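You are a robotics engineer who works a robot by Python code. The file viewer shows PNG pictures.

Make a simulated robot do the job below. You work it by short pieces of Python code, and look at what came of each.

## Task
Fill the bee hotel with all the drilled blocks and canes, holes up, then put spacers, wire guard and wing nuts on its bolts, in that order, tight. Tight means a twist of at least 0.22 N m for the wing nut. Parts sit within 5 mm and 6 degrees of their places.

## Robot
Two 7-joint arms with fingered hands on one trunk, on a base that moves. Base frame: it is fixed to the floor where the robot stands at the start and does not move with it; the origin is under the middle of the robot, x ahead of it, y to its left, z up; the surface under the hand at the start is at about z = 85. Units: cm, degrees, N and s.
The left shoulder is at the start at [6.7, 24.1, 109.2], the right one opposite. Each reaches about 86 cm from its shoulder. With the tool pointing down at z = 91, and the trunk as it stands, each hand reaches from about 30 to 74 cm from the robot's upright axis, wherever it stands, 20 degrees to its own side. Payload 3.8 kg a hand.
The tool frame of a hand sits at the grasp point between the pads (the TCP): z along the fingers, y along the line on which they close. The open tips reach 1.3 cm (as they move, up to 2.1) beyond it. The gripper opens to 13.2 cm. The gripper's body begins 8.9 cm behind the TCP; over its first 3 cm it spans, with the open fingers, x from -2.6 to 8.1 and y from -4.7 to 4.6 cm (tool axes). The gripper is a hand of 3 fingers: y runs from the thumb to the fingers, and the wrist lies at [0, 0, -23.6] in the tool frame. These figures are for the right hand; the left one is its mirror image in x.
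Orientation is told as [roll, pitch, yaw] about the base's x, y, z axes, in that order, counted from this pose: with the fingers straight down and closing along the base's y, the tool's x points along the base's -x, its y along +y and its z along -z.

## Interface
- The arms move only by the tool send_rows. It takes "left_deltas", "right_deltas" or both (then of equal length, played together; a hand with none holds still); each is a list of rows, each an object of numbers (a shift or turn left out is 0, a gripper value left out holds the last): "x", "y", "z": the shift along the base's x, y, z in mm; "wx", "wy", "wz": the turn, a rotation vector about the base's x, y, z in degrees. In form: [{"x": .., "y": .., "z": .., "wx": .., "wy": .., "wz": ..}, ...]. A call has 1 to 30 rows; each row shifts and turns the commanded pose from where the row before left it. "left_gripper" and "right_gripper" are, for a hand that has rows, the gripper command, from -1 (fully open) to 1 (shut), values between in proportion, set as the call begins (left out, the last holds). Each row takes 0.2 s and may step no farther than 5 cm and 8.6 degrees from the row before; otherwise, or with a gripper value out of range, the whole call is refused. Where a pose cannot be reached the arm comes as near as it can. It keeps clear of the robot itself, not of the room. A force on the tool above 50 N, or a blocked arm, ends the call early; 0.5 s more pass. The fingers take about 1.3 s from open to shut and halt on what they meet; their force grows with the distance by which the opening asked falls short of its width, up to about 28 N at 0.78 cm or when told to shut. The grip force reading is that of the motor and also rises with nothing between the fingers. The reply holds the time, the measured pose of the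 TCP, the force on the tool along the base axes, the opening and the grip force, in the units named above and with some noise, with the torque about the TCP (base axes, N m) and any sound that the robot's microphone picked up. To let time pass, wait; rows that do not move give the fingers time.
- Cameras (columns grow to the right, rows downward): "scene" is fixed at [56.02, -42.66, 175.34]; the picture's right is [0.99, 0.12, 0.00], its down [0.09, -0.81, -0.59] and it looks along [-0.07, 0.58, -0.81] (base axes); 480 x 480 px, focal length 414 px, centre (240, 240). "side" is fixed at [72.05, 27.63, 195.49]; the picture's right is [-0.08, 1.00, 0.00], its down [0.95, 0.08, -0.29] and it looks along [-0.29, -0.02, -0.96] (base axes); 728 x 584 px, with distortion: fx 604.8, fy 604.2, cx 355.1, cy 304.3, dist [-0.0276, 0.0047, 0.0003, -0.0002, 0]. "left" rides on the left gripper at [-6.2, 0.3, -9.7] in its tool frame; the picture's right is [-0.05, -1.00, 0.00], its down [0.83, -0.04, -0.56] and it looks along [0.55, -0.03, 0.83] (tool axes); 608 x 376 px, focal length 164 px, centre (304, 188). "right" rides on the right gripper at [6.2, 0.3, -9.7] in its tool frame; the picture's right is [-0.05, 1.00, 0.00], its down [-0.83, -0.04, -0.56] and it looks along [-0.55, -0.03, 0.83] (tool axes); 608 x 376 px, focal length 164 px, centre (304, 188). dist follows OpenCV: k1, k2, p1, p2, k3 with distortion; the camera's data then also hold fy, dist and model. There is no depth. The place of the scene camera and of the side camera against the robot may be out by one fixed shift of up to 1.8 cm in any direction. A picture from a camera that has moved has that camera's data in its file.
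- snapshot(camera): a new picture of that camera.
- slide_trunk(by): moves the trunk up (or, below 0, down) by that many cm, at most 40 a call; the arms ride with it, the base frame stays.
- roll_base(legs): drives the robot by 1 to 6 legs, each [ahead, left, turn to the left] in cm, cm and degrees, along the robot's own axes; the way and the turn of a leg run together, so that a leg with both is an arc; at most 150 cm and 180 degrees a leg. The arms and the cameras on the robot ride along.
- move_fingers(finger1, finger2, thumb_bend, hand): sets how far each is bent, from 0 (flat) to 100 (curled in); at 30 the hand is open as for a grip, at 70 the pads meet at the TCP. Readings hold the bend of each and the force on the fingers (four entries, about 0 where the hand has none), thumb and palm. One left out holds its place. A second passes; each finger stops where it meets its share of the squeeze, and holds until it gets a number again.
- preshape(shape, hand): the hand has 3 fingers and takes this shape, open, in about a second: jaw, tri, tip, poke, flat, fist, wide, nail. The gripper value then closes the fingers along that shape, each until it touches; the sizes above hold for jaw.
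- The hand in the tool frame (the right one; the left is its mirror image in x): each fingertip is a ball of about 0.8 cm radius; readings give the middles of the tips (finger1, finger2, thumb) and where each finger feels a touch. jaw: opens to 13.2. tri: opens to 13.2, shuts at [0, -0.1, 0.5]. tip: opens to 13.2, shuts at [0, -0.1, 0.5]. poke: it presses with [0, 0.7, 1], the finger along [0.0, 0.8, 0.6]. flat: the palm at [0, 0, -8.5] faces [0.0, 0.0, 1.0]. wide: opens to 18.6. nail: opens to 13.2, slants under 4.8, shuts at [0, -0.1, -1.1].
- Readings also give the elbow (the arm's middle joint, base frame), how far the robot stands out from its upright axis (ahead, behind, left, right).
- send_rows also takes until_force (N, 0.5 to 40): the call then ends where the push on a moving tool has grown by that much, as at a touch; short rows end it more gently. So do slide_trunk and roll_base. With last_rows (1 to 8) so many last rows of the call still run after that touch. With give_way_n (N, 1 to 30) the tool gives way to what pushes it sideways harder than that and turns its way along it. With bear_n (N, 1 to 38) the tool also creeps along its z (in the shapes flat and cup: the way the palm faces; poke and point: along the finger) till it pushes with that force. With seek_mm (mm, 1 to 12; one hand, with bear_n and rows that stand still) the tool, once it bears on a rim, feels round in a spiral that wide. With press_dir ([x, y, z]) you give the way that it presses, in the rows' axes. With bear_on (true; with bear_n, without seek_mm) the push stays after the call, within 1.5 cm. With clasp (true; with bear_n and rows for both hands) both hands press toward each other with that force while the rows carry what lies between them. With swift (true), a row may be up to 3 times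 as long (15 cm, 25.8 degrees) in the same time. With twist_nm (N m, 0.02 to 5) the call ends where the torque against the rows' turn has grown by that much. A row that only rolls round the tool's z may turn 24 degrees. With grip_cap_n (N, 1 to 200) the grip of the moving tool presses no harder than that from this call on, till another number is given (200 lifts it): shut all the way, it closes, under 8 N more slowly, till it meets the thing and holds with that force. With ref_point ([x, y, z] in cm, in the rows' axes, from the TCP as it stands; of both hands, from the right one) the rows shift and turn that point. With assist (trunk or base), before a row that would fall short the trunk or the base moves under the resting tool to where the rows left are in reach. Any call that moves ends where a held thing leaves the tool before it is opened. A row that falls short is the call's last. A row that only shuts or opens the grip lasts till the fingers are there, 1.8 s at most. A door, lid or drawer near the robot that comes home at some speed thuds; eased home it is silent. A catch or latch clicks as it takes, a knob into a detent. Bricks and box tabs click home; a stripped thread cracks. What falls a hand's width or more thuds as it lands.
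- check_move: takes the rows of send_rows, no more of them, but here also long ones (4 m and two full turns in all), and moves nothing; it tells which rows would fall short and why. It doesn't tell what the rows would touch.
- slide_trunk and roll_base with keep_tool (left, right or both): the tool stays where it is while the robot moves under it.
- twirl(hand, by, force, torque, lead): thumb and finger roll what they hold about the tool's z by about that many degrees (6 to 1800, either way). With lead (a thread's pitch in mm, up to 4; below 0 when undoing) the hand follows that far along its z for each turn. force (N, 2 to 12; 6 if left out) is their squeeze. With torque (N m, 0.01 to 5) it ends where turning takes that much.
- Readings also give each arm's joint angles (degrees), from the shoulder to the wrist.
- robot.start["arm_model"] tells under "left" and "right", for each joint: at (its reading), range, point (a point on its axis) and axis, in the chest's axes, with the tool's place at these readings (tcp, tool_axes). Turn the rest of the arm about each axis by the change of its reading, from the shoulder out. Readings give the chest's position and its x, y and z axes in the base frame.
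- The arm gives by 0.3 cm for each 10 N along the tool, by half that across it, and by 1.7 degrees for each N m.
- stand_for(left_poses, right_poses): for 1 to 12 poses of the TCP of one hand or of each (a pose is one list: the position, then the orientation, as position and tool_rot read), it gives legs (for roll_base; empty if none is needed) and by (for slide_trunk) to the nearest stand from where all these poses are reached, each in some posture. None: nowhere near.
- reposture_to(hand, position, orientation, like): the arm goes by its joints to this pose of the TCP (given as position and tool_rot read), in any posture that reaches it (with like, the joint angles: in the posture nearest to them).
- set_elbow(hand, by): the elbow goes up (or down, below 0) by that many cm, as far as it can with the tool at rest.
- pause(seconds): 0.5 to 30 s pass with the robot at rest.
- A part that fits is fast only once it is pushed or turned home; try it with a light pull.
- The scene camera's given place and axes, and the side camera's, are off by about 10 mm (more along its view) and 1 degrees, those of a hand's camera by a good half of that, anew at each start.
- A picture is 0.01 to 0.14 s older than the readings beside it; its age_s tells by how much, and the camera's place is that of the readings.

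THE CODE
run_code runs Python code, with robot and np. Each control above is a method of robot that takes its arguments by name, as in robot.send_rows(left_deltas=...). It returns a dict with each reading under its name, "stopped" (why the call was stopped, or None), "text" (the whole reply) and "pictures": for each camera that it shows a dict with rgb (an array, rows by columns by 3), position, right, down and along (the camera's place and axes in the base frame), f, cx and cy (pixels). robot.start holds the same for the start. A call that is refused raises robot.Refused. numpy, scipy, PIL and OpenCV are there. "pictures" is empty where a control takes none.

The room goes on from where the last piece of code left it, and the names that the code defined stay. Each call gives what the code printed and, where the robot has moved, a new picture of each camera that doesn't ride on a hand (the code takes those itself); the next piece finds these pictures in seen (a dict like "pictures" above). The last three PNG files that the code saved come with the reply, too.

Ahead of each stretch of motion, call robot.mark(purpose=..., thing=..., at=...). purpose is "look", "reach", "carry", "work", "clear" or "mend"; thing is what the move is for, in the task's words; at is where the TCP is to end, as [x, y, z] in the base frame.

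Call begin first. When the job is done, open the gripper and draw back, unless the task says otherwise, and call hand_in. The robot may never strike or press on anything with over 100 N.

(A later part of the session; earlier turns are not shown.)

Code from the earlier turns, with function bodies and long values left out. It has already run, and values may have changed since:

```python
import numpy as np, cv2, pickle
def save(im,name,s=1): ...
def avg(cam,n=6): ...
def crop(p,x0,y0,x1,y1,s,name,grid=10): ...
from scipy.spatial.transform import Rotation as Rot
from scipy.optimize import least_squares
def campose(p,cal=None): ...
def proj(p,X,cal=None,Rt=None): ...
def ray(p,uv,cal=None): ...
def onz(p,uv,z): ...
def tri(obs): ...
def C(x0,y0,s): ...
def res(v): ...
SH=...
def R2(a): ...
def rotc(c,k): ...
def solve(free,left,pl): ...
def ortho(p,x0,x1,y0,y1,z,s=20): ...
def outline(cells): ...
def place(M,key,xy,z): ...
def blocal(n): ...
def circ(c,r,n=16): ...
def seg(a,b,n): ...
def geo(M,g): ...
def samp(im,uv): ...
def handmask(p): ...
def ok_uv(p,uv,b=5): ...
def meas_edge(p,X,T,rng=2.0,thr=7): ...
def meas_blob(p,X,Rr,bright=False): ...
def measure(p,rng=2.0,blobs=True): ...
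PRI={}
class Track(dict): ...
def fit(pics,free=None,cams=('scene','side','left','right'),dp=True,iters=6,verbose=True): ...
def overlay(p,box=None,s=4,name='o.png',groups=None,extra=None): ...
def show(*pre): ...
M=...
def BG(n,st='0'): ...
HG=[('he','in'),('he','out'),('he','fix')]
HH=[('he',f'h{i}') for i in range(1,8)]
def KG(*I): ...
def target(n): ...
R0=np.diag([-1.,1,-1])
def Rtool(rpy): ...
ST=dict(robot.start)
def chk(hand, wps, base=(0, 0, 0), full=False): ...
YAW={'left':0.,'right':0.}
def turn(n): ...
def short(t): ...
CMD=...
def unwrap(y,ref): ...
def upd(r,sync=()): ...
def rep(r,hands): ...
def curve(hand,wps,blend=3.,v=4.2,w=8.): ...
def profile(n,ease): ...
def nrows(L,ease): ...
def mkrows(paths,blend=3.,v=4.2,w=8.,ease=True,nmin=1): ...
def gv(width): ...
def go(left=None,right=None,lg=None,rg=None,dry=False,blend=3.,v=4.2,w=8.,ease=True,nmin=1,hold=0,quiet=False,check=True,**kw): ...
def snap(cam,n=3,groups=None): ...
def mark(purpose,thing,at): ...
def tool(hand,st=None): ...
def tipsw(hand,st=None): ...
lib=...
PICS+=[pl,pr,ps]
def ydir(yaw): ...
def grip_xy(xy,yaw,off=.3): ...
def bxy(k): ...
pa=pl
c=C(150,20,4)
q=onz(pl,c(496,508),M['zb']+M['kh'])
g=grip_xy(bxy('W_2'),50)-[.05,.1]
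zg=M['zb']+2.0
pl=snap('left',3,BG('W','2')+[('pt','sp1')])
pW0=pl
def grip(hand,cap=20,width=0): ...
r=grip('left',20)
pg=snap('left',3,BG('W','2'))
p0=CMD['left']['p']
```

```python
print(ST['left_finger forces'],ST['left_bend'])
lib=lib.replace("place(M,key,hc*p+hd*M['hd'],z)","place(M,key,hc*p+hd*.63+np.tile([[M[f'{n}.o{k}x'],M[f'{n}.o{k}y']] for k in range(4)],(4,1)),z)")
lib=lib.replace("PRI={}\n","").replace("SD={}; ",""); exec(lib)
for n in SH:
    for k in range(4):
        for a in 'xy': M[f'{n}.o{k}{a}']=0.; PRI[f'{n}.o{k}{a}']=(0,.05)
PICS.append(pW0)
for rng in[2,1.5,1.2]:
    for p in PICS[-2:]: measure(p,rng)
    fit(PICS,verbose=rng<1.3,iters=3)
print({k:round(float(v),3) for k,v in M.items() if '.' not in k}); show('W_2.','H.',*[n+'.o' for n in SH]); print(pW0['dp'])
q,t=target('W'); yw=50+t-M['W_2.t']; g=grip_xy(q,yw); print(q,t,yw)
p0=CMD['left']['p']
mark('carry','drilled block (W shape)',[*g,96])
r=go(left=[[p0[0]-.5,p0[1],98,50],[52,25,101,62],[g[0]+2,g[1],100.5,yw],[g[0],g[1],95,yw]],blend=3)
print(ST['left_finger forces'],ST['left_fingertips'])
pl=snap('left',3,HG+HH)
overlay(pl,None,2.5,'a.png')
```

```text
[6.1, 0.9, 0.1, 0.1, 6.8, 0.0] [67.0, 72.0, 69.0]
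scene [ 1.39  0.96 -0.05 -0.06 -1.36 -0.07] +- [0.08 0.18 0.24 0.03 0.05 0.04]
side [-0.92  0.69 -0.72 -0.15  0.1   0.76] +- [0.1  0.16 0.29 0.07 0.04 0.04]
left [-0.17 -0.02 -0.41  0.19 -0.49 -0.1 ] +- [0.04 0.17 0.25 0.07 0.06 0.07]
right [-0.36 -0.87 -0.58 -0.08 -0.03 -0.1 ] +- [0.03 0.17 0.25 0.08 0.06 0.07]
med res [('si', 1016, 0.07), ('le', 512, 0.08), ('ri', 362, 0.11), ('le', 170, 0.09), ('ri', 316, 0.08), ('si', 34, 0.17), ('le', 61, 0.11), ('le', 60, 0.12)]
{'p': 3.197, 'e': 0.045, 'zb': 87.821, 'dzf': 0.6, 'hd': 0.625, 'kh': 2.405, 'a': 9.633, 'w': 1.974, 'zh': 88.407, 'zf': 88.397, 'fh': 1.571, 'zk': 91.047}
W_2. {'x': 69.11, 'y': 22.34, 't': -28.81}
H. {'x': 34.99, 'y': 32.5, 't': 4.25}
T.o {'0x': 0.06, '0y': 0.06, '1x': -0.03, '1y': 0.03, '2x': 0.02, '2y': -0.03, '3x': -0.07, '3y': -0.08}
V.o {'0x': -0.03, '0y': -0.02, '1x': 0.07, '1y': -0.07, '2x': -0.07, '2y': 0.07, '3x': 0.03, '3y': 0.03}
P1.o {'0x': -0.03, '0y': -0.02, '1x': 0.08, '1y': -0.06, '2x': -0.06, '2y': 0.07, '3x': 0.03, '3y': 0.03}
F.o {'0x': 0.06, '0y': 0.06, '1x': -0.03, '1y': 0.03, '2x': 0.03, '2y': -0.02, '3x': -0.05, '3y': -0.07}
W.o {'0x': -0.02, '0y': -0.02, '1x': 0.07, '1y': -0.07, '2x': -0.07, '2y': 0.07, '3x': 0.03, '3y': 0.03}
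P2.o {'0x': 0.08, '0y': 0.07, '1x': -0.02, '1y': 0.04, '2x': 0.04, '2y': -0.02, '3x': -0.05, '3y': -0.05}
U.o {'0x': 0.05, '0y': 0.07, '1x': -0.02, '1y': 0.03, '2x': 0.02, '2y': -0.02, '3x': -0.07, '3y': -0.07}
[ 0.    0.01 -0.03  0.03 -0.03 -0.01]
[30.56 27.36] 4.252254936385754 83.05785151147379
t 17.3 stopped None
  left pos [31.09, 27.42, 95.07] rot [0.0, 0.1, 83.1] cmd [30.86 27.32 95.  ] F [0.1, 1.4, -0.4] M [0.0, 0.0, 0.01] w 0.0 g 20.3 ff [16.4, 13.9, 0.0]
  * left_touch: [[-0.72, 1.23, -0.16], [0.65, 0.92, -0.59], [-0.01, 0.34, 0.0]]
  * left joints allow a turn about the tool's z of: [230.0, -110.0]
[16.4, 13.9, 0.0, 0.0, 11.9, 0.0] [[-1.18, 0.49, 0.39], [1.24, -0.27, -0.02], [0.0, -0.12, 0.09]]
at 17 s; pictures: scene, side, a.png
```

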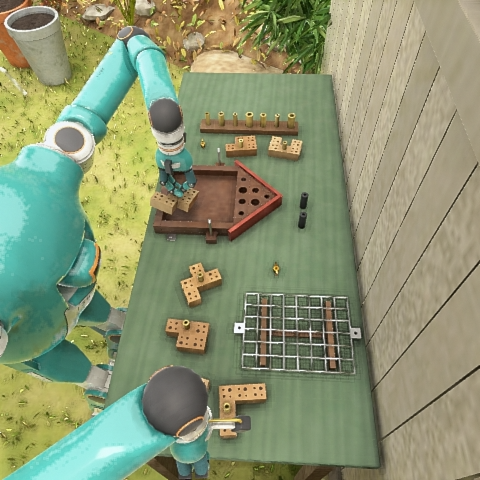

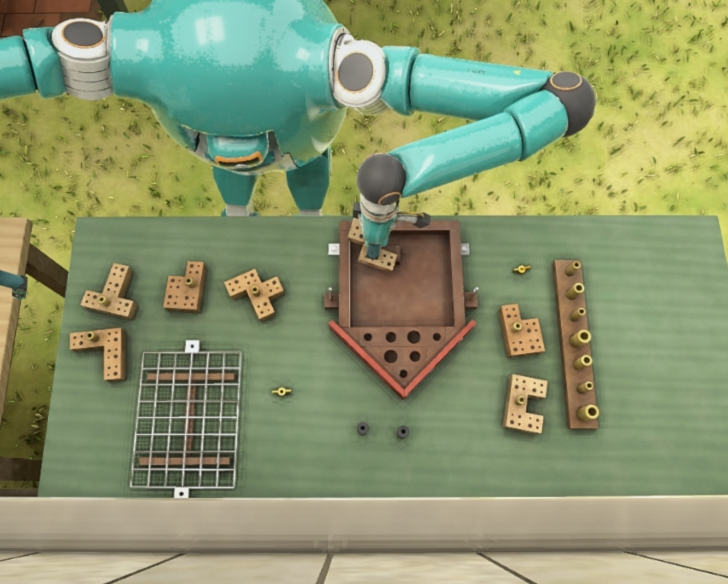

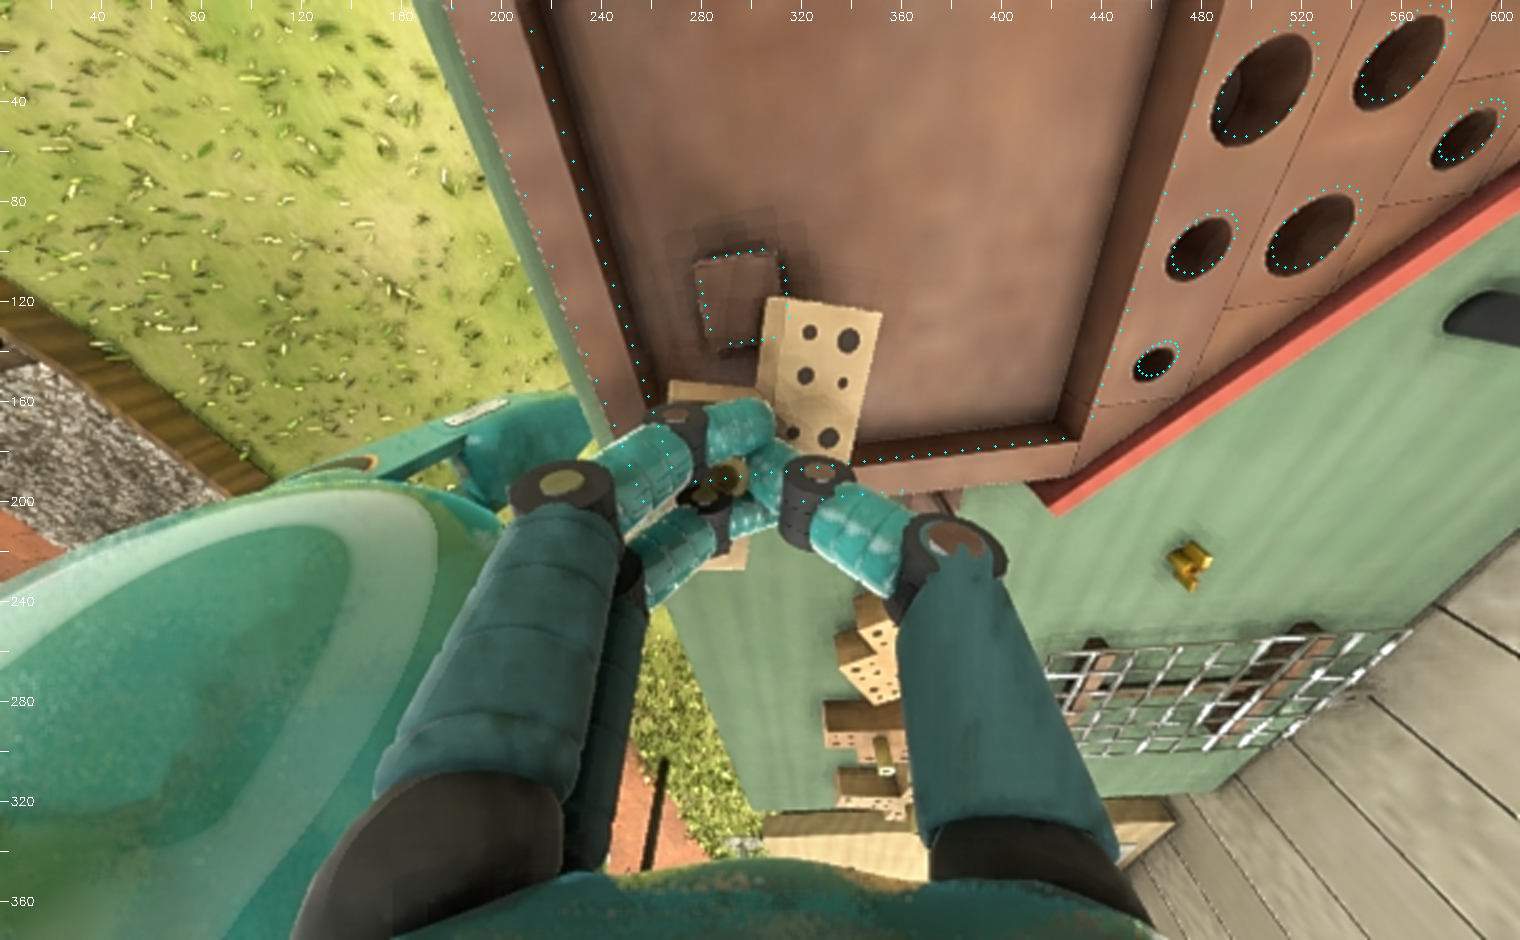

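```python
pl['groups']=[('he','in'),('he','out')]+HH; pl['ex']=[(255,110,400,230)]; pl.pop('mask',None)
for rng in[5,3,1.5,1.2]:
    measure(pl,rng); fit(PICS+[pl],verbose=rng<1.3,iters=3)
PICS.append(pl); pH1=pl; print(pl['dp']); show('H.')
print({k:round(float(v),3) for k,v in M.items() if '.' not in k})
mark('reach','drilled block (V shape)',ST['right_position'])
r=upd(robot.preshape(shape='tip',hand='right')); rep(r,['right','left']); print(ST['right_fingertips'],ST['right_bend'],ST['left_fingertips'],ST['left_bend'],ST['left_finger forces'])
pl=snap('left',3); pr=snap('right',2)
save(np.hstack([crop(pH1,230,100,380,250,5,None),crop(pl,230,100,380,250,5,None)]),'a.png'); crop(pr,0,0,608,376,2,'b.png',20)
```

```text
scene [ 1.43  0.95 -0.1  -0.06 -1.39 -0.08] +- [0.08 0.18 0.24 0.03 0.04 0.04]
side [-1.01  0.74 -0.74 -0.1   0.11  0.73] +- [0.09 0.16 0.29 0.07 0.04 0.04]
left [-0.05 -0.02 -0.47  0.15 -0.46 -0.21] +- [0.03 0.17 0.25 0.06 0.05 0.06]
right [-0.37 -0.83 -0.65 -0.09 -0.02 -0.12] +- [0.03 0.17 0.25 0.08 0.06 0.07]
med res [('le', 512, 0.08), ('ri', 362, 0.1), ('le', 170, 0.08), ('ri', 316, 0.08), ('si', 34, 0.2), ('le', 61, 0.12), ('le', 60, 0.12), ('le', 167, 0.12)]
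[ 0.07  0.05 -0.07  0.06 -0.04  0.11]
H. {'x': 34.99, 'y': 32.42, 't': 4.28}
{'p': 3.195, 'e': 0.046, 'zb': 87.907, 'dzf': 0.6, 'hd': 0.625, 'kh': 2.401, 'a': 9.63, 'w': 1.967, 'zh': 88.506, 'zf': 88.496, 'fh': 1.57, 'zk': 91.135}
t 18.2 stopped None
  right pos [47.93, -32.06, 103.94] rot [-0.2, -0.1, -170.0] cmd [ 48. -32. 104.] F [0.3, 0.2, 0.4] M [-0.04, -0.01, -0.01] w 12.48 g 0.1 ff [0.0, 0.1, 0.0]
  left pos [31.12, 27.41, 95.03] rot [0.1, 0.1, 83.0] cmd [30.86 27.32 95.  ] F [-0.2, -0.3, -0.7] M [0.01, 0.02, 0.0] w 0.0 g 19.8 ff [16.4, 14.0, 0.1]
  * left_touch: [[-0.67, 1.18, -0.21], [0.64, 0.99, -0.56], [0.0, 0.3, 0.0]]
[[1.25, 7.34, 0.61], [-1.19, 7.31, 0.63], [0.07, -7.3, 0.57]] [31.0, 31.0, 33.0] [[-1.18, 0.49, 0.39], [1.24, -0.27, -0.02], [0.0, -0.12, 0.09]] [71.0, 75.0, 73.0] [16.4, 14.0, 0.1, 0.1, 11.9, 0.1]
at 18 s; pictures: scene, side, a.png, b.png
```

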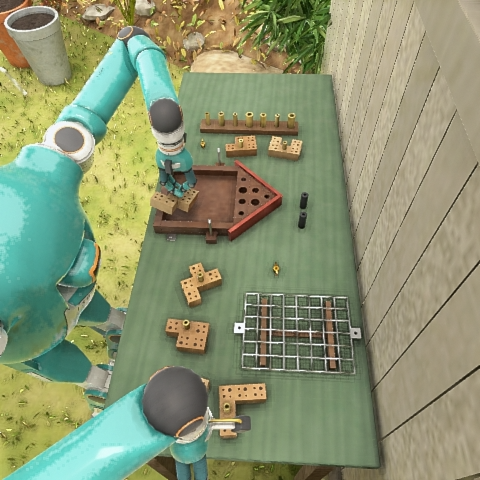

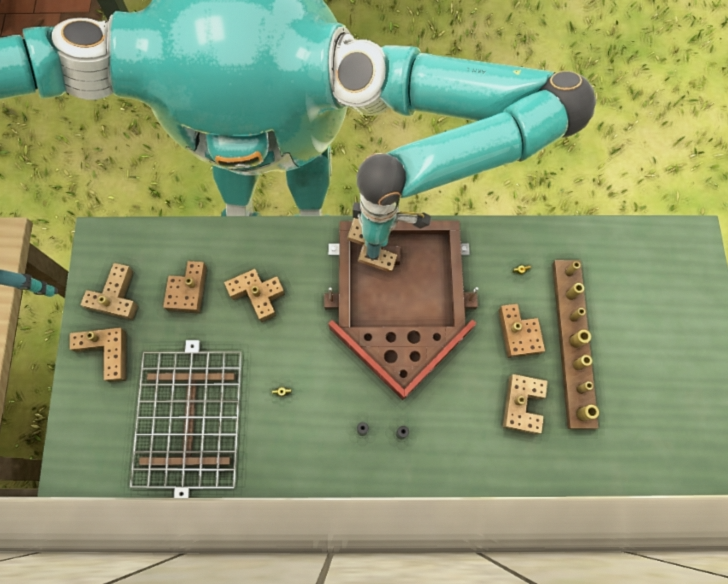

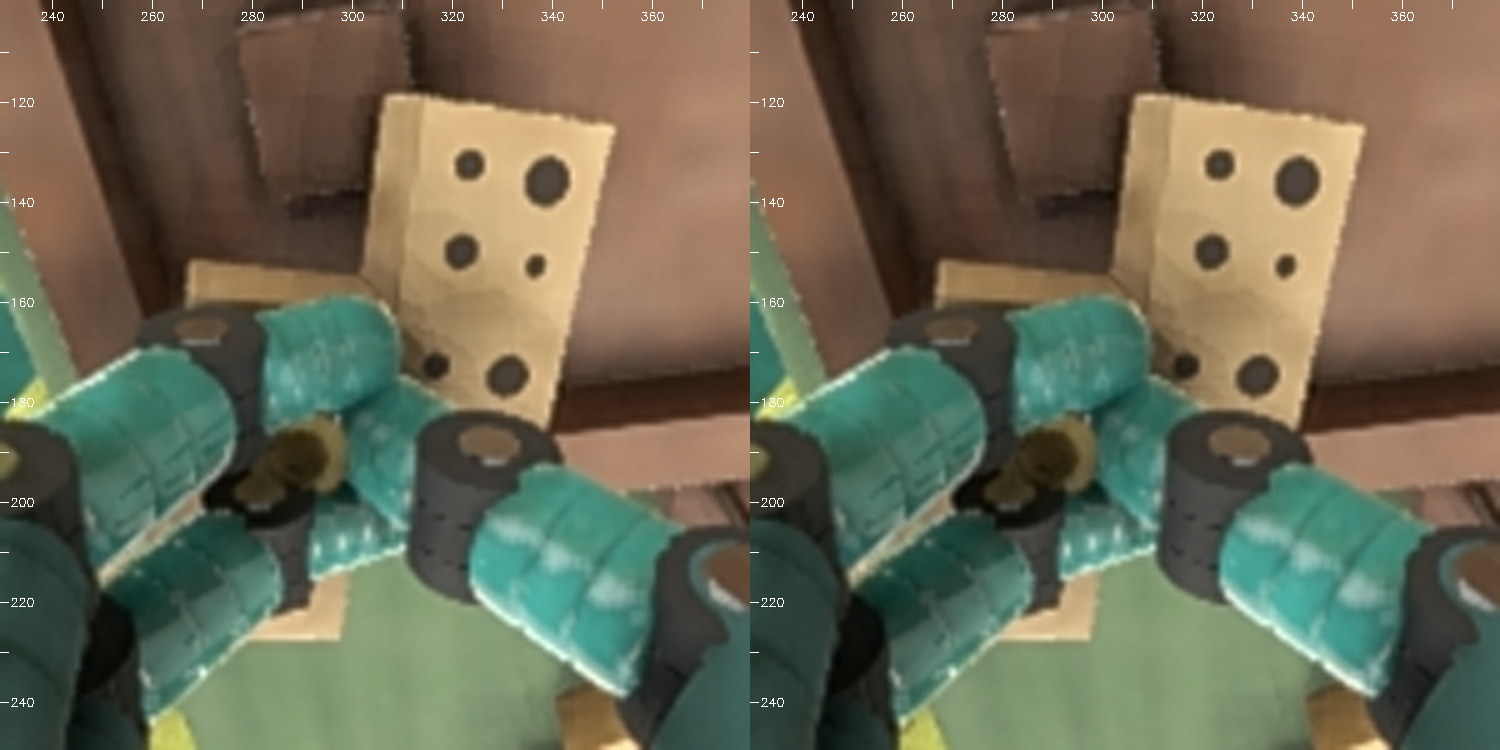

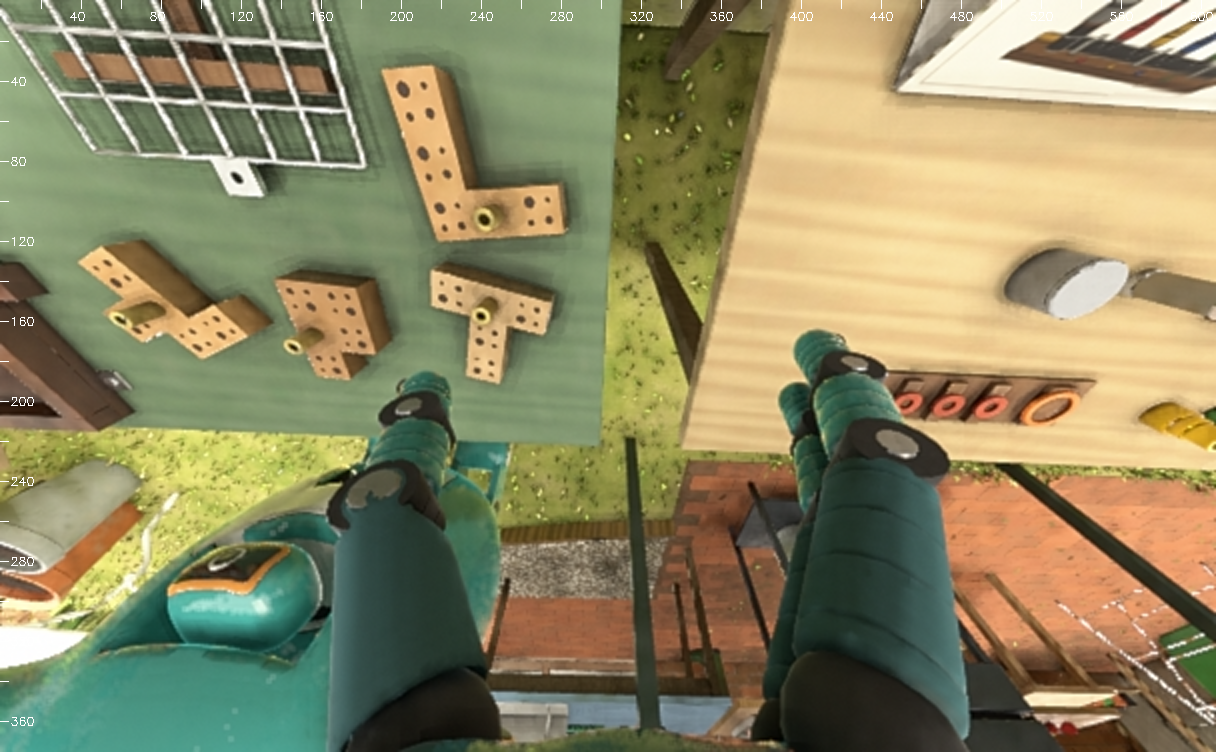

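```python
lib3=r'''
DPS=[.1,.1,.1,.12,.12,.12]
def blockpts(n):
    m=dict(M); m[n+'_l.x']=m[n+'_l.y']=m[n+'_l.t']=0.; m['zb']=0.
    return geo(m,('be',n+'_l')),geo(m,('bh',n+'_l')),geo(m,('bk',n+'_l'))
def visible(p,X,hand):
    return np.ones(len(X),bool)
def fit_held(p,n,R,t,man=(),rngs=(3,2,1.2,1.2),knob=True,prior=None):
    (E,ET),(Hh,Hr),(K,Kr)=blockpts(n); R=R.copy(); t=np.array(t,float)
    def run(obs):
        X=np.vstack([o[0] for o in obs]); uv=np.vstack([o[1] for o in obs]); nn=np.vstack([o[2] for o in obs]); sg=np.concatenate([np.full(len(o[0]),o[3]) for o in obs]); Rt=campose(p)
        def f(v): return np.r_[((proj(p,X@(Rot.from_rotvec(v[3:]).as_matrix()@R).T+t+v[:3],Rt=Rt)-uv)*nn).sum(1)/sg, v[:3]/2,v[3:]/.3]
        o=least_squares(f,np.zeros(6),loss='cauchy',f_scale=1.5); sd=np.sqrt(np.diag(np.linalg.inv(o.jac.T@o.jac)))
        return Rot.from_rotvec(o.x[3:]).as_matrix()@R,t+o.x[:3],o.fun[:-6]*sg,np.r_[sd[:3],np.degrees(sd[3:])]
    def two(X,uv,s): return (np.r_[X,X],np.r_[uv,uv],np.r_[np.tile([1.,0],(len(X),1)),np.tile([0,1.],(len(X),1))],s)
    mo=[two(np.array([m[0] for m in man],float),np.array([m[1] for m in man],float),.7)] if len(man) else []
    if mo:
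        for i in range(2): R,t,r,sd=run(mo)
    for rng in rngs:
        obs=list(mo); i,uv,nn=meas_edge(p,E@R.T+t,ET@R.T,rng)
        if len(i): obs.append((E[i],uv,nn,.4))
        i,uv=meas_blob(p,Hh@R.T+t,Hr)
        if len(i): obs.append(two(Hh[i],uv,.2))
        nb=len(i)
        if knob:
            m=p['mask']; p['mask']=np.zeros_like(m); i,uv=meas_blob(p,K@R.T+t,Kr); p['mask']=m
            if len(i): obs.append(two(K[i],uv,.4))
        R,t,r,sd=run(obs)
    print('held',n,'t',t,'rpy',Rot.from_matrix(R).as_euler('xyz',degrees=True),'n',len(r),nb,'med',round(float(np.median(np.abs(r))),2),'sd',sd)
    return R,t,np.vstack([E,Hh,K])@R.T+t
def truetool(p):
    hand=p['cam']; t,R=tool(hand,p['st']); dp=p.get('dp',np.zeros(6)); Rd=Rot.from_rotvec(np.radians(dp[3:])).as_matrix(); c=np.array(p['position'],float)
    return c+dp[:3]+Rd@(t-c),Rd@R
def Rz(a): return Rot.from_euler('z',a,degrees=True).as_matrix()
def locate(p,groups,rngs=(4,2.5,1.5,1.2),free=lambda k:False):
    p['groups']=groups
    for rng in rngs:
        measure(p,rng,rng<2); fit([p],free=free,cams=(),verbose=False,iters=4)
    print('located dp',p['dp'],'n',len(p['r']),'med',round(float(np.median(np.abs(p['r']))),2))
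'''
exec(lib3)
for p in PICS: measure(p,1.2)
fit(PICS); print({k:round(float(v),3) for k,v in M.items() if '.' not in k}); show('H.'); print(np.array([p['dp'] for p in PICS if 'dp' in p]))
pl['ex']=[(255,110,400,230)]; locate(pl,[('he','in'),('he','out')]+HH)
pl['ex']=[(310,178,400,260),(240,158,300,220)]; pl.pop('mask'); c=C(230,100,5); P=M['p']; e=.05
man=[((.5*P+e,1.5*P-e,0),c(420,97)),((1.5*P-e,1.5*P-e,0),c(615,127)),((.5*P+e,1.5*P-e,-2.85),c(385,95)),((.5*P-e,-1.5*P+e,0),c(345,638)),((0,0,2.4),c(303,458)),((P+.7,-.7+1.3,0),c(507,375))]
Rb,tb,pts=fit_held(pl,'W',Rz(-12),[30,27.5,92.5],man[:5],knob=False)
tt,Rt=truetool(pl); print('in tool',Rt.T@(tb-tt))
pn=snap('scene',3); ps=snap('side',3)
save(np.hstack([overlay(pl,(230,100,380,250),5,None,[],pts),overlay(pn,(140,160,215,235),10,None,[],pts)]),'a.png');overlay(ps,(330,200,430,290),8,'b.png',[],pts)
```

```text
scene [ 1.38  0.99 -0.12 -0.07 -1.36 -0.09] +- [0.12 0.19 0.25 0.03 0.07 0.08]
side [-0.96  0.68 -0.75 -0.15  0.09  0.74] +- [0.12 0.17 0.3  0.07 0.05 0.09]
left [-0.07 -0.04 -0.41  0.17 -0.44 -0.15] +- [0.08 0.18 0.25 0.08 0.08 0.1 ]
right [-0.34 -0.83 -0.58 -0.06 -0.04 -0.12] +- [0.08 0.18 0.25 0.11 0.1  0.11]
med res [('le', 512, 0.08), ('ri', 363, 0.1), ('le', 170, 0.09), ('ri', 316, 0.08), ('si', 34, 0.16), ('le', 61, 0.1), ('le', 60, 0.13), ('le', 167, 0.13)]
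{'p': 3.198, 'e': 0.045, 'zb': 87.832, 'dzf': 0.6, 'hd': 0.625, 'kh': 2.404, 'a': 9.636, 'w': 1.969, 'zh': 88.417, 'zf': 88.41, 'fh': 1.571, 'zk': 91.055}
H. {'x': 34.98, 'y': 32.44, 't': 4.25}
[[-0.04  0.04  0.02  0.04  0.01  0.01]
 [-0.03 -0.07  0.03 -0.12 -0.02 -0.04]
 [-0.1  -0.01  0.07  0.02  0.02 -0.12]
 [ 0.04 -0.05 -0.04 -0.11 -0.04  0.05]
 [ 0.01 -0.03  0.03 -0.03 -0.06  0.04]
 [ 0.01 -0.   -0.01  0.01 -0.03 -0.03]
 [ 0.09  0.12 -0.09 -0.02  0.04  0.1 ]]
located dp [ 0.07  0.12 -0.06 -0.06  0.02  0.07] n 167 med 0.12
held W t [29.46 27.2  93.5 ] rpy [-12.17  11.16 -14.37] n 39 7 med 0.07 sd [0.01 0.02 0.05 0.53 0.56 0.28]
in tool [0.53 1.69 1.48]
at 18 s; pictures: a.png, b.png
```

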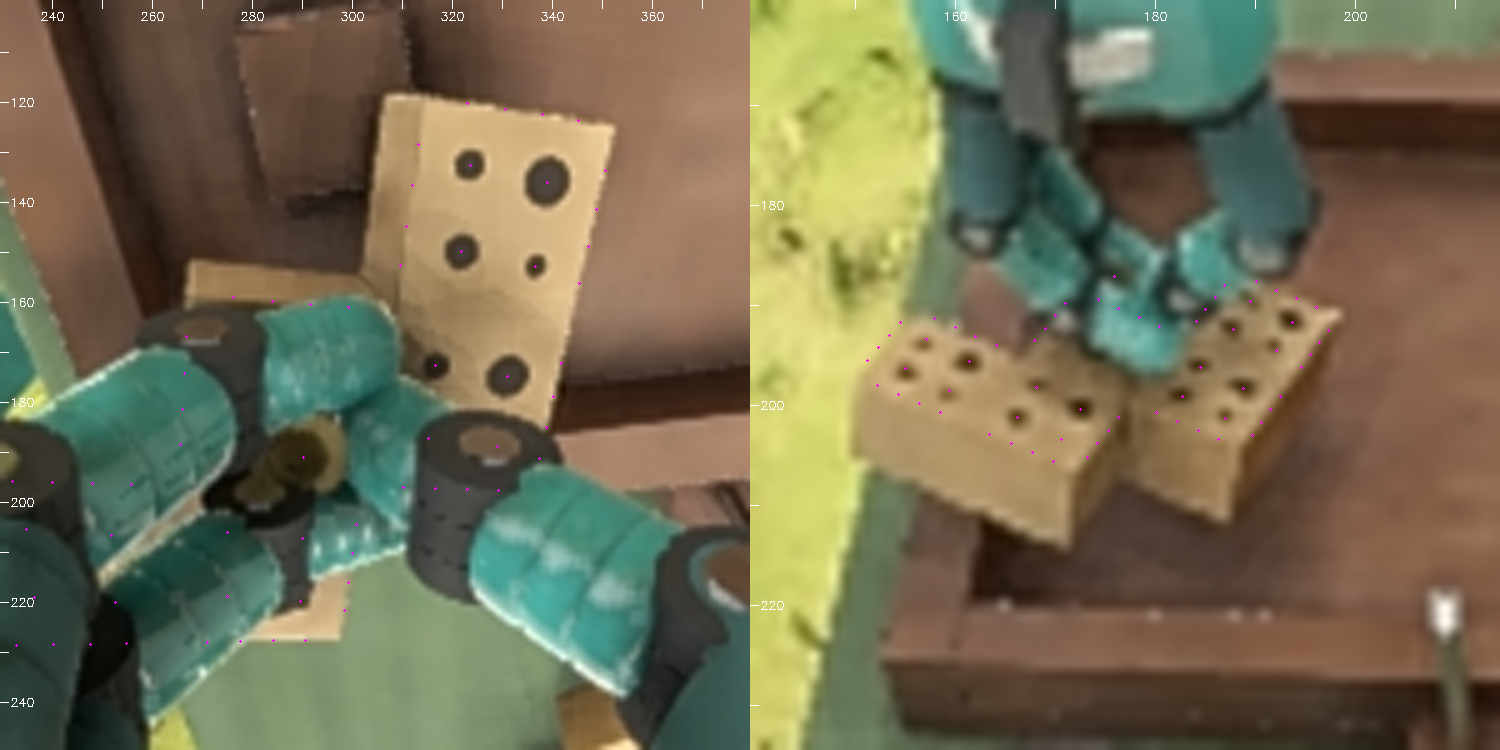

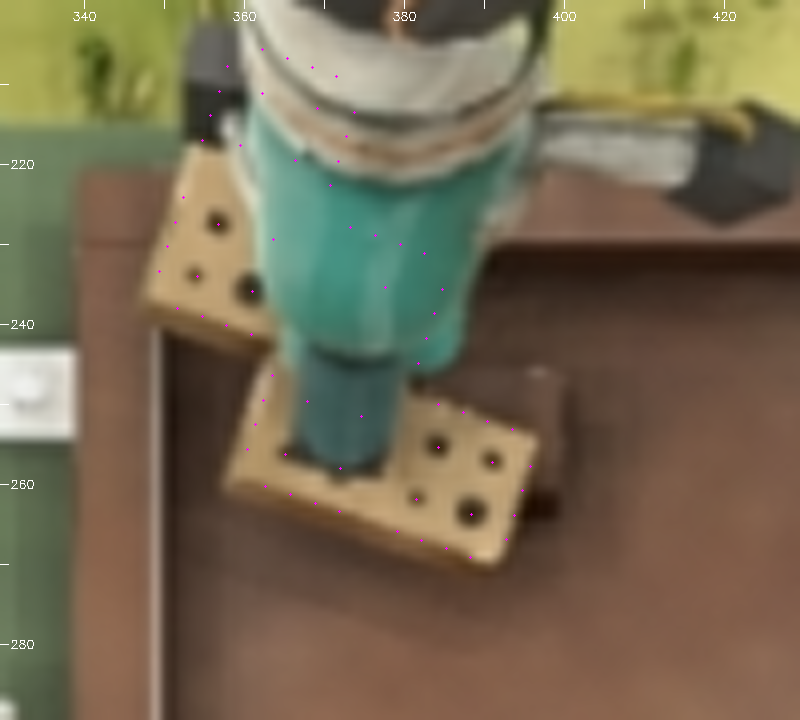

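```python
lib4=r'''
def wp_from(hand,p,R,ref=None):
    e=Rot.from_matrix(R@R0.T).as_euler('xyz',degrees=True); return [*p,unwrap(e[2],YAW[hand] if ref is None else ref),e[0],e[1]]
def obj_wp(hand,Rb,tb,Rd,td,ref=None):
    D=Rd@Rb.T; return wp_from(hand,np.asarray(td)+D@(CMD[hand]['p']-tb),D@CMD[hand]['R'],ref)
def hvec(u,v): return np.r_[R2(M['H.t'])@np.array([u,v],float),0]
def hloc(x): return R2(-M['H.t'])@(np.asarray(x)[:2]-[M['H.x'],M['H.y']])
def goal(n,du=0,dv=0,dz=0):
    q,t=target(n); return Rz(t),np.r_[q,M['zh']+dz]+hvec(du,dv)
def err(n,Rb,tb):
    Rd,td=goal(n); d=R2(-M['H.t'])@(tb-td)[:2]; print('  off u,v',d,'z',round(tb[2]-td[2],2),'rot',np.degrees(Rot.from_matrix(Rb@Rd.T).as_rotvec())); return d
def in_tool(p,Rb,tb):
    tt,Rt=truetool(p); return Rt.T@Rb,Rt.T@(tb-tt)
def from_tool(p,rel):
    tt,Rt=truetool(p); return Rt@rel[0],tt+Rt@rel[1]
def mask_pts(p,X,grow=4):
    if 'mask' not in p: p['mask']=handmask(p)
    m=np.zeros(p['mask'].shape,np.uint8); cv2.fillConvexPoly(m,cv2.convexHull(np.round(proj(p,X)).astype(np.int32)),1)
    return cv2.dilate(m,np.ones((2*grow+1,2*grow+1),np.uint8))>0
def block_mask(p,n,Rb,tb,grow=4):
    m=0
    for c in SH[n]:
        X=np.array([[(c[0]+a)*3.2,(c[1]+b)*3.2,z] for a in(-.5,.5) for b in(-.5,.5) for z in(0,-2.9)])@Rb.T+tb; m=m|mask_pts(p,X,grow)
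    return m>0
def dark_mask(p):
    m=handmask(p); im=p['rgb']; g=((im.max(2)-im.min(2))<22)&(im.max(2)<110)
    g=cv2.morphologyEx(g.astype(np.uint8),cv2.MORPH_OPEN,np.ones((7,7),np.uint8))
    n,lab=cv2.connectedComponents(g); keep=np.zeros_like(m)
    for i in range(1,n):
        if (m&(lab==i)).any() and (lab==i).sum()>120: keep|=lab==i
    return m|(cv2.dilate(keep.astype(np.uint8),np.ones((7,7),np.uint8))>0)
LASTDP={}
def look_held(hand,n,rel,groups,name='a.png',box=(180,0,520,260),s=4,rngs=(2.5,1.5,1.2),add=False):
    p=snap(hand,3); p['dp']=LASTDP.get(hand,np.zeros(6)).copy(); m0=dark_mask(p)
    Rb,tb=from_tool(p,rel); p['mask']=m0|block_mask(p,n,Rb,tb,5); locate(p,groups); LASTDP[hand]=p['dp'].copy(); m1=p['mask']
    p['mask']=m0; Rb,tb=from_tool(p,rel); Rb,tb,pts=fit_held(p,n,Rb,tb,rngs=rngs,knob=False); p['mask']=m1
    rel=in_tool(p,Rb,tb); print('  in tool',rel[1],Rot.from_matrix(rel[0]@R0).as_euler('xyz',degrees=True))
    if name: overlay(p,box,s,name,extra=pts)
    return p,Rb,tb,rel
'''
exec(lib4)
rel=in_tool(pl,Rb,tb); LASTDP['left']=pl['dp'].copy()
Rd,td=goal('W',.25,0,3.5); w1=obj_wp('left',Rb,tb,Rd,td); print(np.round(w1,2))
w0=list(w1); w0[2]+=1.2
mark('carry','drilled block (W shape)',w1)
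r=go(left=[w0,w1],v=1.5,w=5,blend=.6)
print(ST['left_finger forces'],ST['left_fingertips'])
pl,Rb,tb,rel=look_held('left','W',rel,[('he','in'),('he','out')]+HH,box=(100,0,608,280),s=3); err('W',Rb,tb)
```

```text
[ 31.81  27.48  93.7  101.67 -12.63 -10.64]
Traceback (most recent call last):
  File "code21", line 47, in <module>
    r=go(left=[w0,w1],v=1.5,w=5,blend=.6)
RuntimeError: left hand would fall short: row 3, 4, 5, 6, 7 (row 3: joint 4, 6 at its end (1 is at the shoulder); short by 0.1 cm and 3.0 degrees; the last pose is in reach with the trunk moved by -5.0 cm; with assist the robot looks for a place from which the rows are in reach)
left fingertips at the last pose, as now bent (base frame): [[31.2, 28.7, 93.4], [32.4, 26.4, 93.5], [32.0, 27.6, 93.6]]
at 18 s; pictures: scene, side
```

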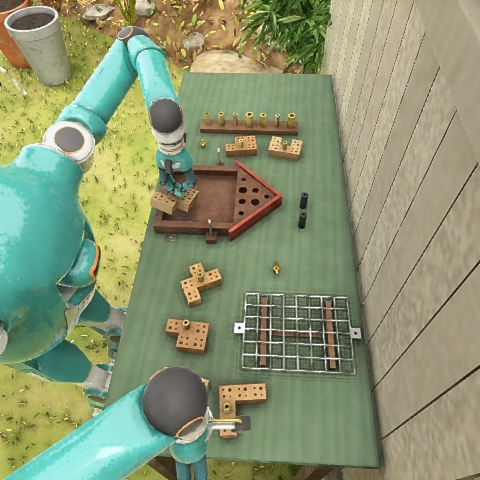

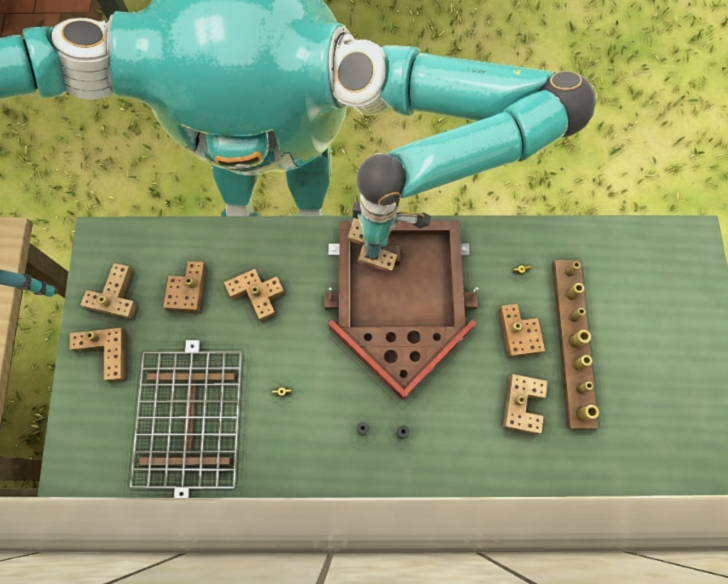

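```python
for b in[(0,15),(-2,15),(0,17),(-2,17),(-3,15)]:
    s=np.array([b[0],b[1],0,0,0,0.]); p0=np.r_[CMD['left']['p'],83,0,0]; w=np.array(w1)
    print(b,end=' '); go(left=[p0-s+[0,0,2,0,0,0],w-s+[0,0,1,0,0,0],w-s-[0,0,3.6,0,0,0]],dry=True)
print(ST['left_joint angles'])
```

```text
(0, 15) 9 rows every row is in reach
left fingertips at the last pose, as now bent (base frame): [[31.2, 13.7, 89.8], [32.4, 11.4, 89.9], [32.0, 12.6, 90.0]]
(-2, 15) 9 rows every row is in reach
left fingertips at the last pose, as now bent (base frame): [[33.2, 13.7, 89.8], [34.4, 11.4, 89.9], [34.0, 12.6, 90.0]]
(0, 17) 10 rows every row is in reach
left fingertips at the last pose, as now bent (base frame): [[31.2, 11.7, 89.7], [32.4, 9.5, 89.9], [32.0, 10.6, 89.9]]
(-2, 17) 10 rows every row is in reach
left fingertips at the last pose, as now bent (base frame): [[33.2, 11.7, 89.8], [34.4, 9.4, 89.9], [34.0, 10.6, 90.0]]
(-3, 15) 9 rows every row is in reach
left fingertips at the last pose, as now bent (base frame): [[34.2, 13.7, 89.8], [35.4, 11.4, 89.9], [35.0, 12.6, 90.0]]
[89.4, 102.9, -47.4, 143.8, -69.0, 88.0, 59.5]
at 18 s; pictures: scene, side
```

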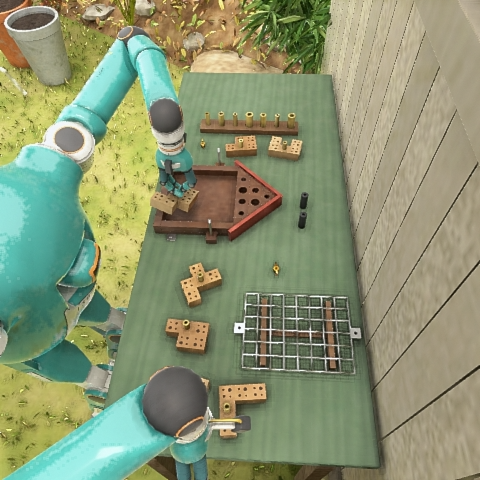

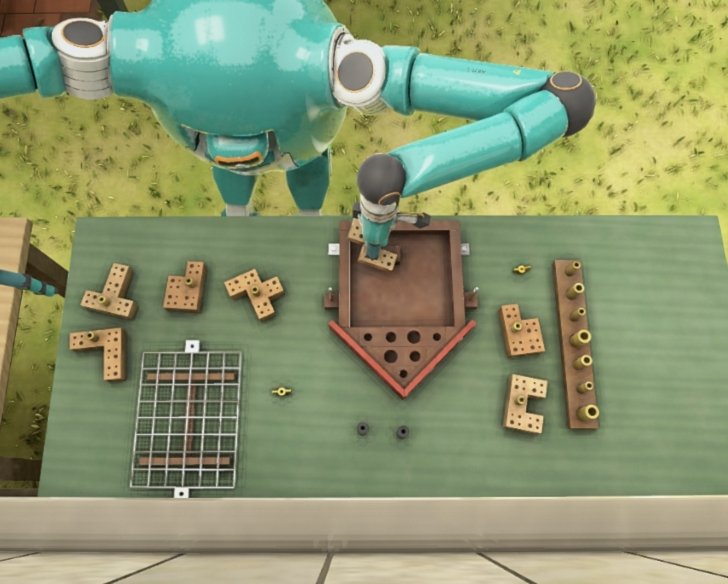

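```python
p0=CMD['left']['p']
mark('carry','drilled block (W shape)',w1)
r=go(left=[[p0[0]+1.5,p0[1],97.5,86]],quiet=True)
r=upd(robot.roll_base(legs=[[0,15,0]],keep_tool='left'),sync=['left','right']); rep(r,['left','right']); print(ST['robot x, y, heading'],ST['chest position'],ST['left_finger forces'],ST['left_fingertips'])
pl,Rb,tb,rel=look_held('left','W',rel,[('he','in'),('he','out')]+HH,box=(100,0,608,280),s=3); err('W',Rb,tb)
```

```text
t 22.7 stopped None
  left pos [32.62, 27.37, 97.44] rot [0.0, 0.0, 86.2] cmd [32.62 27.37 97.44] F [-0.1, 0.4, 0.3] M [0.02, 0.0, -0.02] w 0.0 g 20.0 ff [16.3, 13.8, 0.0]
  right pos [47.9, -16.95, 103.9] rot [-0.3, -0.1, -170.0] cmd [ 47.9  -16.95 103.9 ] F [-0.3, 0.7, -0.4] M [0.03, 0.0, -0.04] w 13.12 g 0.1 ff [0.0, 0.1, 0.0]
  * left_touch: [[-0.61, 1.17, -0.18], [0.65, 0.99, -0.59], [0.03, 0.51, -0.02]]
[0.16, 15.14, 0.2] [3.33, 15.05, 110.07] [16.3, 13.8, 0.0, 0.0, 11.8, 0.0] [[-1.18, 0.49, 0.39], [1.24, -0.27, -0.02], [0.0, -0.12, 0.09]]
located dp [ 0.05  0.16 -0.05 -0.04 -0.    0.11] n 182 med 0.09
held W t [30.97 27.13 95.99] rpy [-11.86  11.87 -11.58] n 29 6 med 0.11 sd [0.02 0.02 0.08 1.   0.89 0.3 ]
  in tool [0.5  1.69 1.41] [11.82 11.87 97.88]
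  off u,v [ 0.4 -0.2] z 7.57 rot [-11.06  12.59 -14.49]
at 23 s; pictures: scene, side, a.png
```

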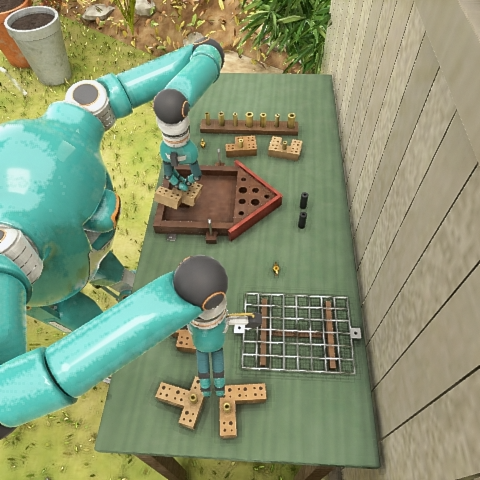

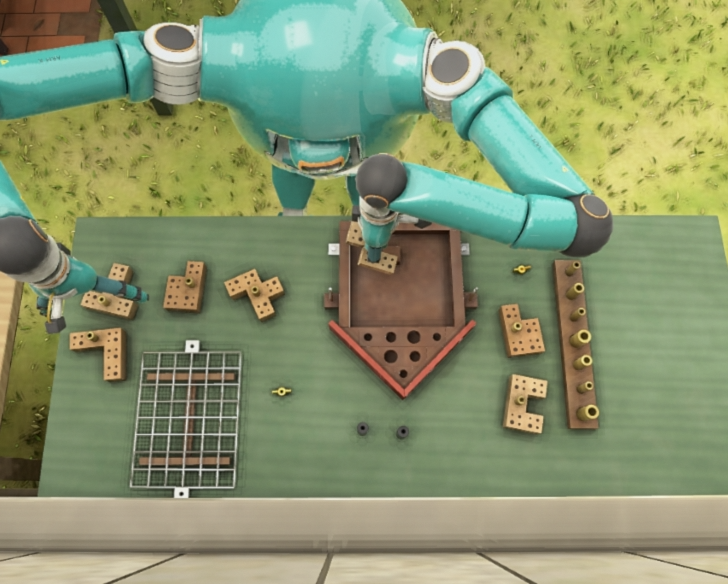

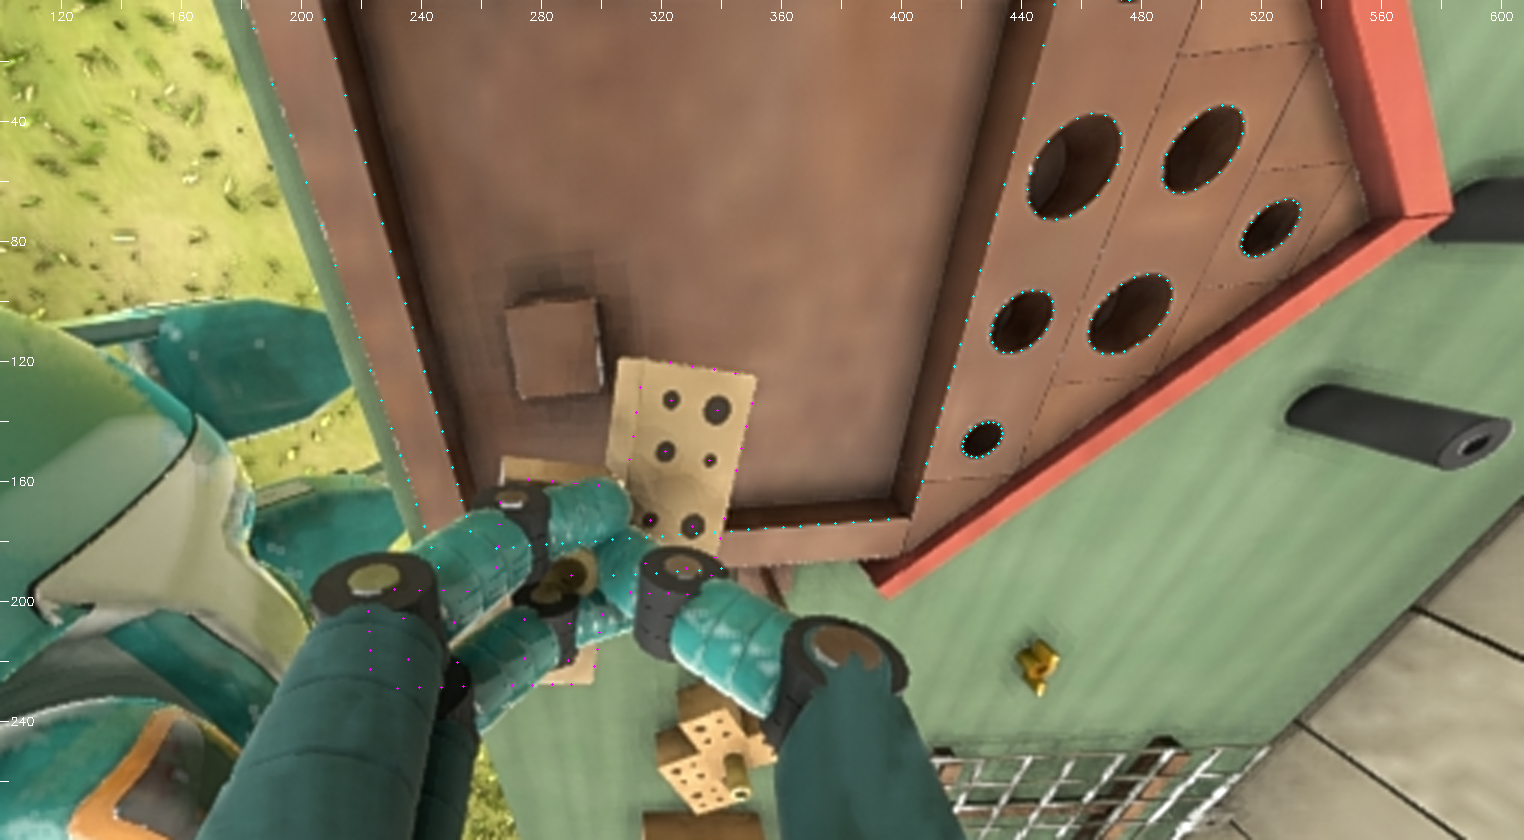

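```python
lib5=r'''
def fit_held(p,n,R,t,man=(),rngs=(3,2,1.2,1.2),knob=True,others=()):
    (E,ET),(Hh,Hr),(K,Kr)=blockpts(n); R=R.copy(); t=np.array(t,float); pics=[p]+list(others); Rts=[campose(q) for q in pics]
    def run(OB):
        D=[(k,np.vstack([o[0] for o in obs]),np.vstack([o[1] for o in obs]),np.vstack([o[2] for o in obs]),np.concatenate([np.full(len(o[0]),o[3]) for o in obs])) for k,obs in enumerate(OB) if obs]
        def f(v):
            Rn=Rot.from_rotvec(v[3:6]).as_matrix()@R
            return np.concatenate([((proj(pics[k],X@Rn.T+t+v[:3]+(v[3+3*k:6+3*k] if k else 0),Rt=Rts[k])-uv)*nn).sum(1)/sg for k,X,uv,nn,sg in D]+[v[:3]/2,v[3:6]/.3,v[6:]/.04])
        N=6+3*len(others); o=least_squares(f,np.zeros(N),loss='cauchy',f_scale=1.5); sd=np.sqrt(np.diag(np.linalg.inv(o.jac.T@o.jac)))
        return Rot.from_rotvec(o.x[3:6]).as_matrix()@R,t+o.x[:3],o.fun[:-N]*np.concatenate([d[4] for d in D]),np.r_[sd[:3],np.degrees(sd[3:6])]
    def two(X,uv,s): return (np.r_[X,X],np.r_[uv,uv],np.r_[np.tile([1.,0],(len(X),1)),np.tile([0,1.],(len(X),1))],s)
    mo=[two(np.array([m[0] for m in man],float),np.array([m[1] for m in man],float),.7)] if len(man) else []
    if mo:
        for i in range(2): R,t,r,sd=run([mo])
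    for it,rng in enumerate(rngs):
        OB=[];nb=[]
        for k,q in enumerate(pics):
            obs=list(mo) if k==0 else []
            if k==0 or rng<=1.5:
                i,uv,nn=meas_edge(q,E@R.T+t,ET@R.T,rng)
                if len(i): obs.append((E[i],uv,nn,.4))
                i,uv=meas_blob(q,Hh@R.T+t,Hr); nb.append(len(i))
                if len(i): obs.append(two(Hh[i],uv,.15))
            OB.append(obs)
        R,t,r,sd=run(OB)
    print('held',n,'t',t,'rpy',Rot.from_matrix(R).as_euler('xyz',degrees=True),'n',len(r),nb,'med',round(float(np.median(np.abs(r))),2),'sd',sd)
    return R,t,np.vstack([E,Hh,K])@R.T+t
def look_held(hand,n,rel,groups,name='a.png',box=(130,0,550,260),s=3,rngs=(4,2.5,1.5,1.2),fixed=True):
    p=snap(hand,3); p['dp']=LASTDP.get(hand,np.zeros(6)).copy(); m0=dark_mask(p)
    others=[snap('scene',2),snap('side',2)] if fixed else []
    for q in others: q['mask']=dark_mask(q)
    Rb,tb=from_tool(p,rel); p['mask']=m0|block_mask(p,n,Rb,tb,5); locate(p,groups); LASTDP[hand]=p['dp'].copy(); m1=p['mask']
    p['mask']=m0; Rb,tb=from_tool(p,rel); Rb,tb,pts=fit_held(p,n,Rb,tb,rngs=rngs,others=others); p['mask']=m1
    rel=in_tool(p,Rb,tb); print('  in tool',rel[1],Rot.from_matrix(rel[0]@R0).as_euler('xyz',degrees=True))
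    if name:
        im=overlay(p,box,s,None,extra=pts); L=[]
        for q in others:
            u=proj(q,tb).round().astype(int); h=im.shape[0]//2//5; L.append(overlay(q,(u[0]-h//2,u[1]-h//2,u[0]-h//2+h,u[1]-h//2+h),5,None,[],pts))
        if L:
            L=np.vstack(L); im=np.hstack([im[:len(L)],L])
        save(im,name)
    return p,Rb,tb,rel
'''
exec(lib5)
Rd,td=goal('W',.25,0,3.4); w1=obj_wp('left',Rb,tb,Rd,td); print(np.round(w1,2))
w0=list(w1); w0[2]+=1.5
mark('carry','drilled block (W shape)',w1)
r=go(left=[w0,w1],v=1.8,w=6,blend=.8)
print(ST['left_finger forces'],ST['left_fingertips'])
pl,Rb,tb,rel=look_held('left','W',rel,HG+HH); err('W',Rb,tb)
```

```text
[ 32.02  27.6   93.64 101.99 -13.34 -10.16]
t 24.3 stopped None
  left pos [32.22, 27.61, 93.52] rot [-13.5, -10.0, 101.9] cmd [32.02 27.6  93.64] F [0.3, 0.4, -1.1] M [-0.03, 0.02, 0.0] w 0.0 g 19.8 ff [16.5, 14.0, 0.0]
  * left_touch: [[-0.66, 1.2, -0.3], [0.63, 0.94, -0.69], [0.0, 0.43, 0.02]]
  * left joints allow a turn about the tool's z of: [290.0, -50.0]
[16.5, 14.0, 0.0, 0.1, 11.8, 0.0] [[-1.18, 0.49, 0.39], [1.24, -0.27, -0.02], [0.03, -0.02, 0.04]]
located dp [ 0.06  0.12 -0.1  -0.06 -0.11  0.18] n 215 med 0.13
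held W t [30.83 27.27 91.83] rpy [-0.5   1.05  4.1 ] n 132 [5, 11, 10] med 0.1 sd [0.02 0.01 0.04 0.3  0.39 0.12]
  in tool [0.41 1.87 1.14] [12.26 13.13 98.27]
  off u,v [ 0.27 -0.04] z 3.42 rot [-0.57  1.01 -0.15]
at 24 s; pictures: scene, side, a.png
```

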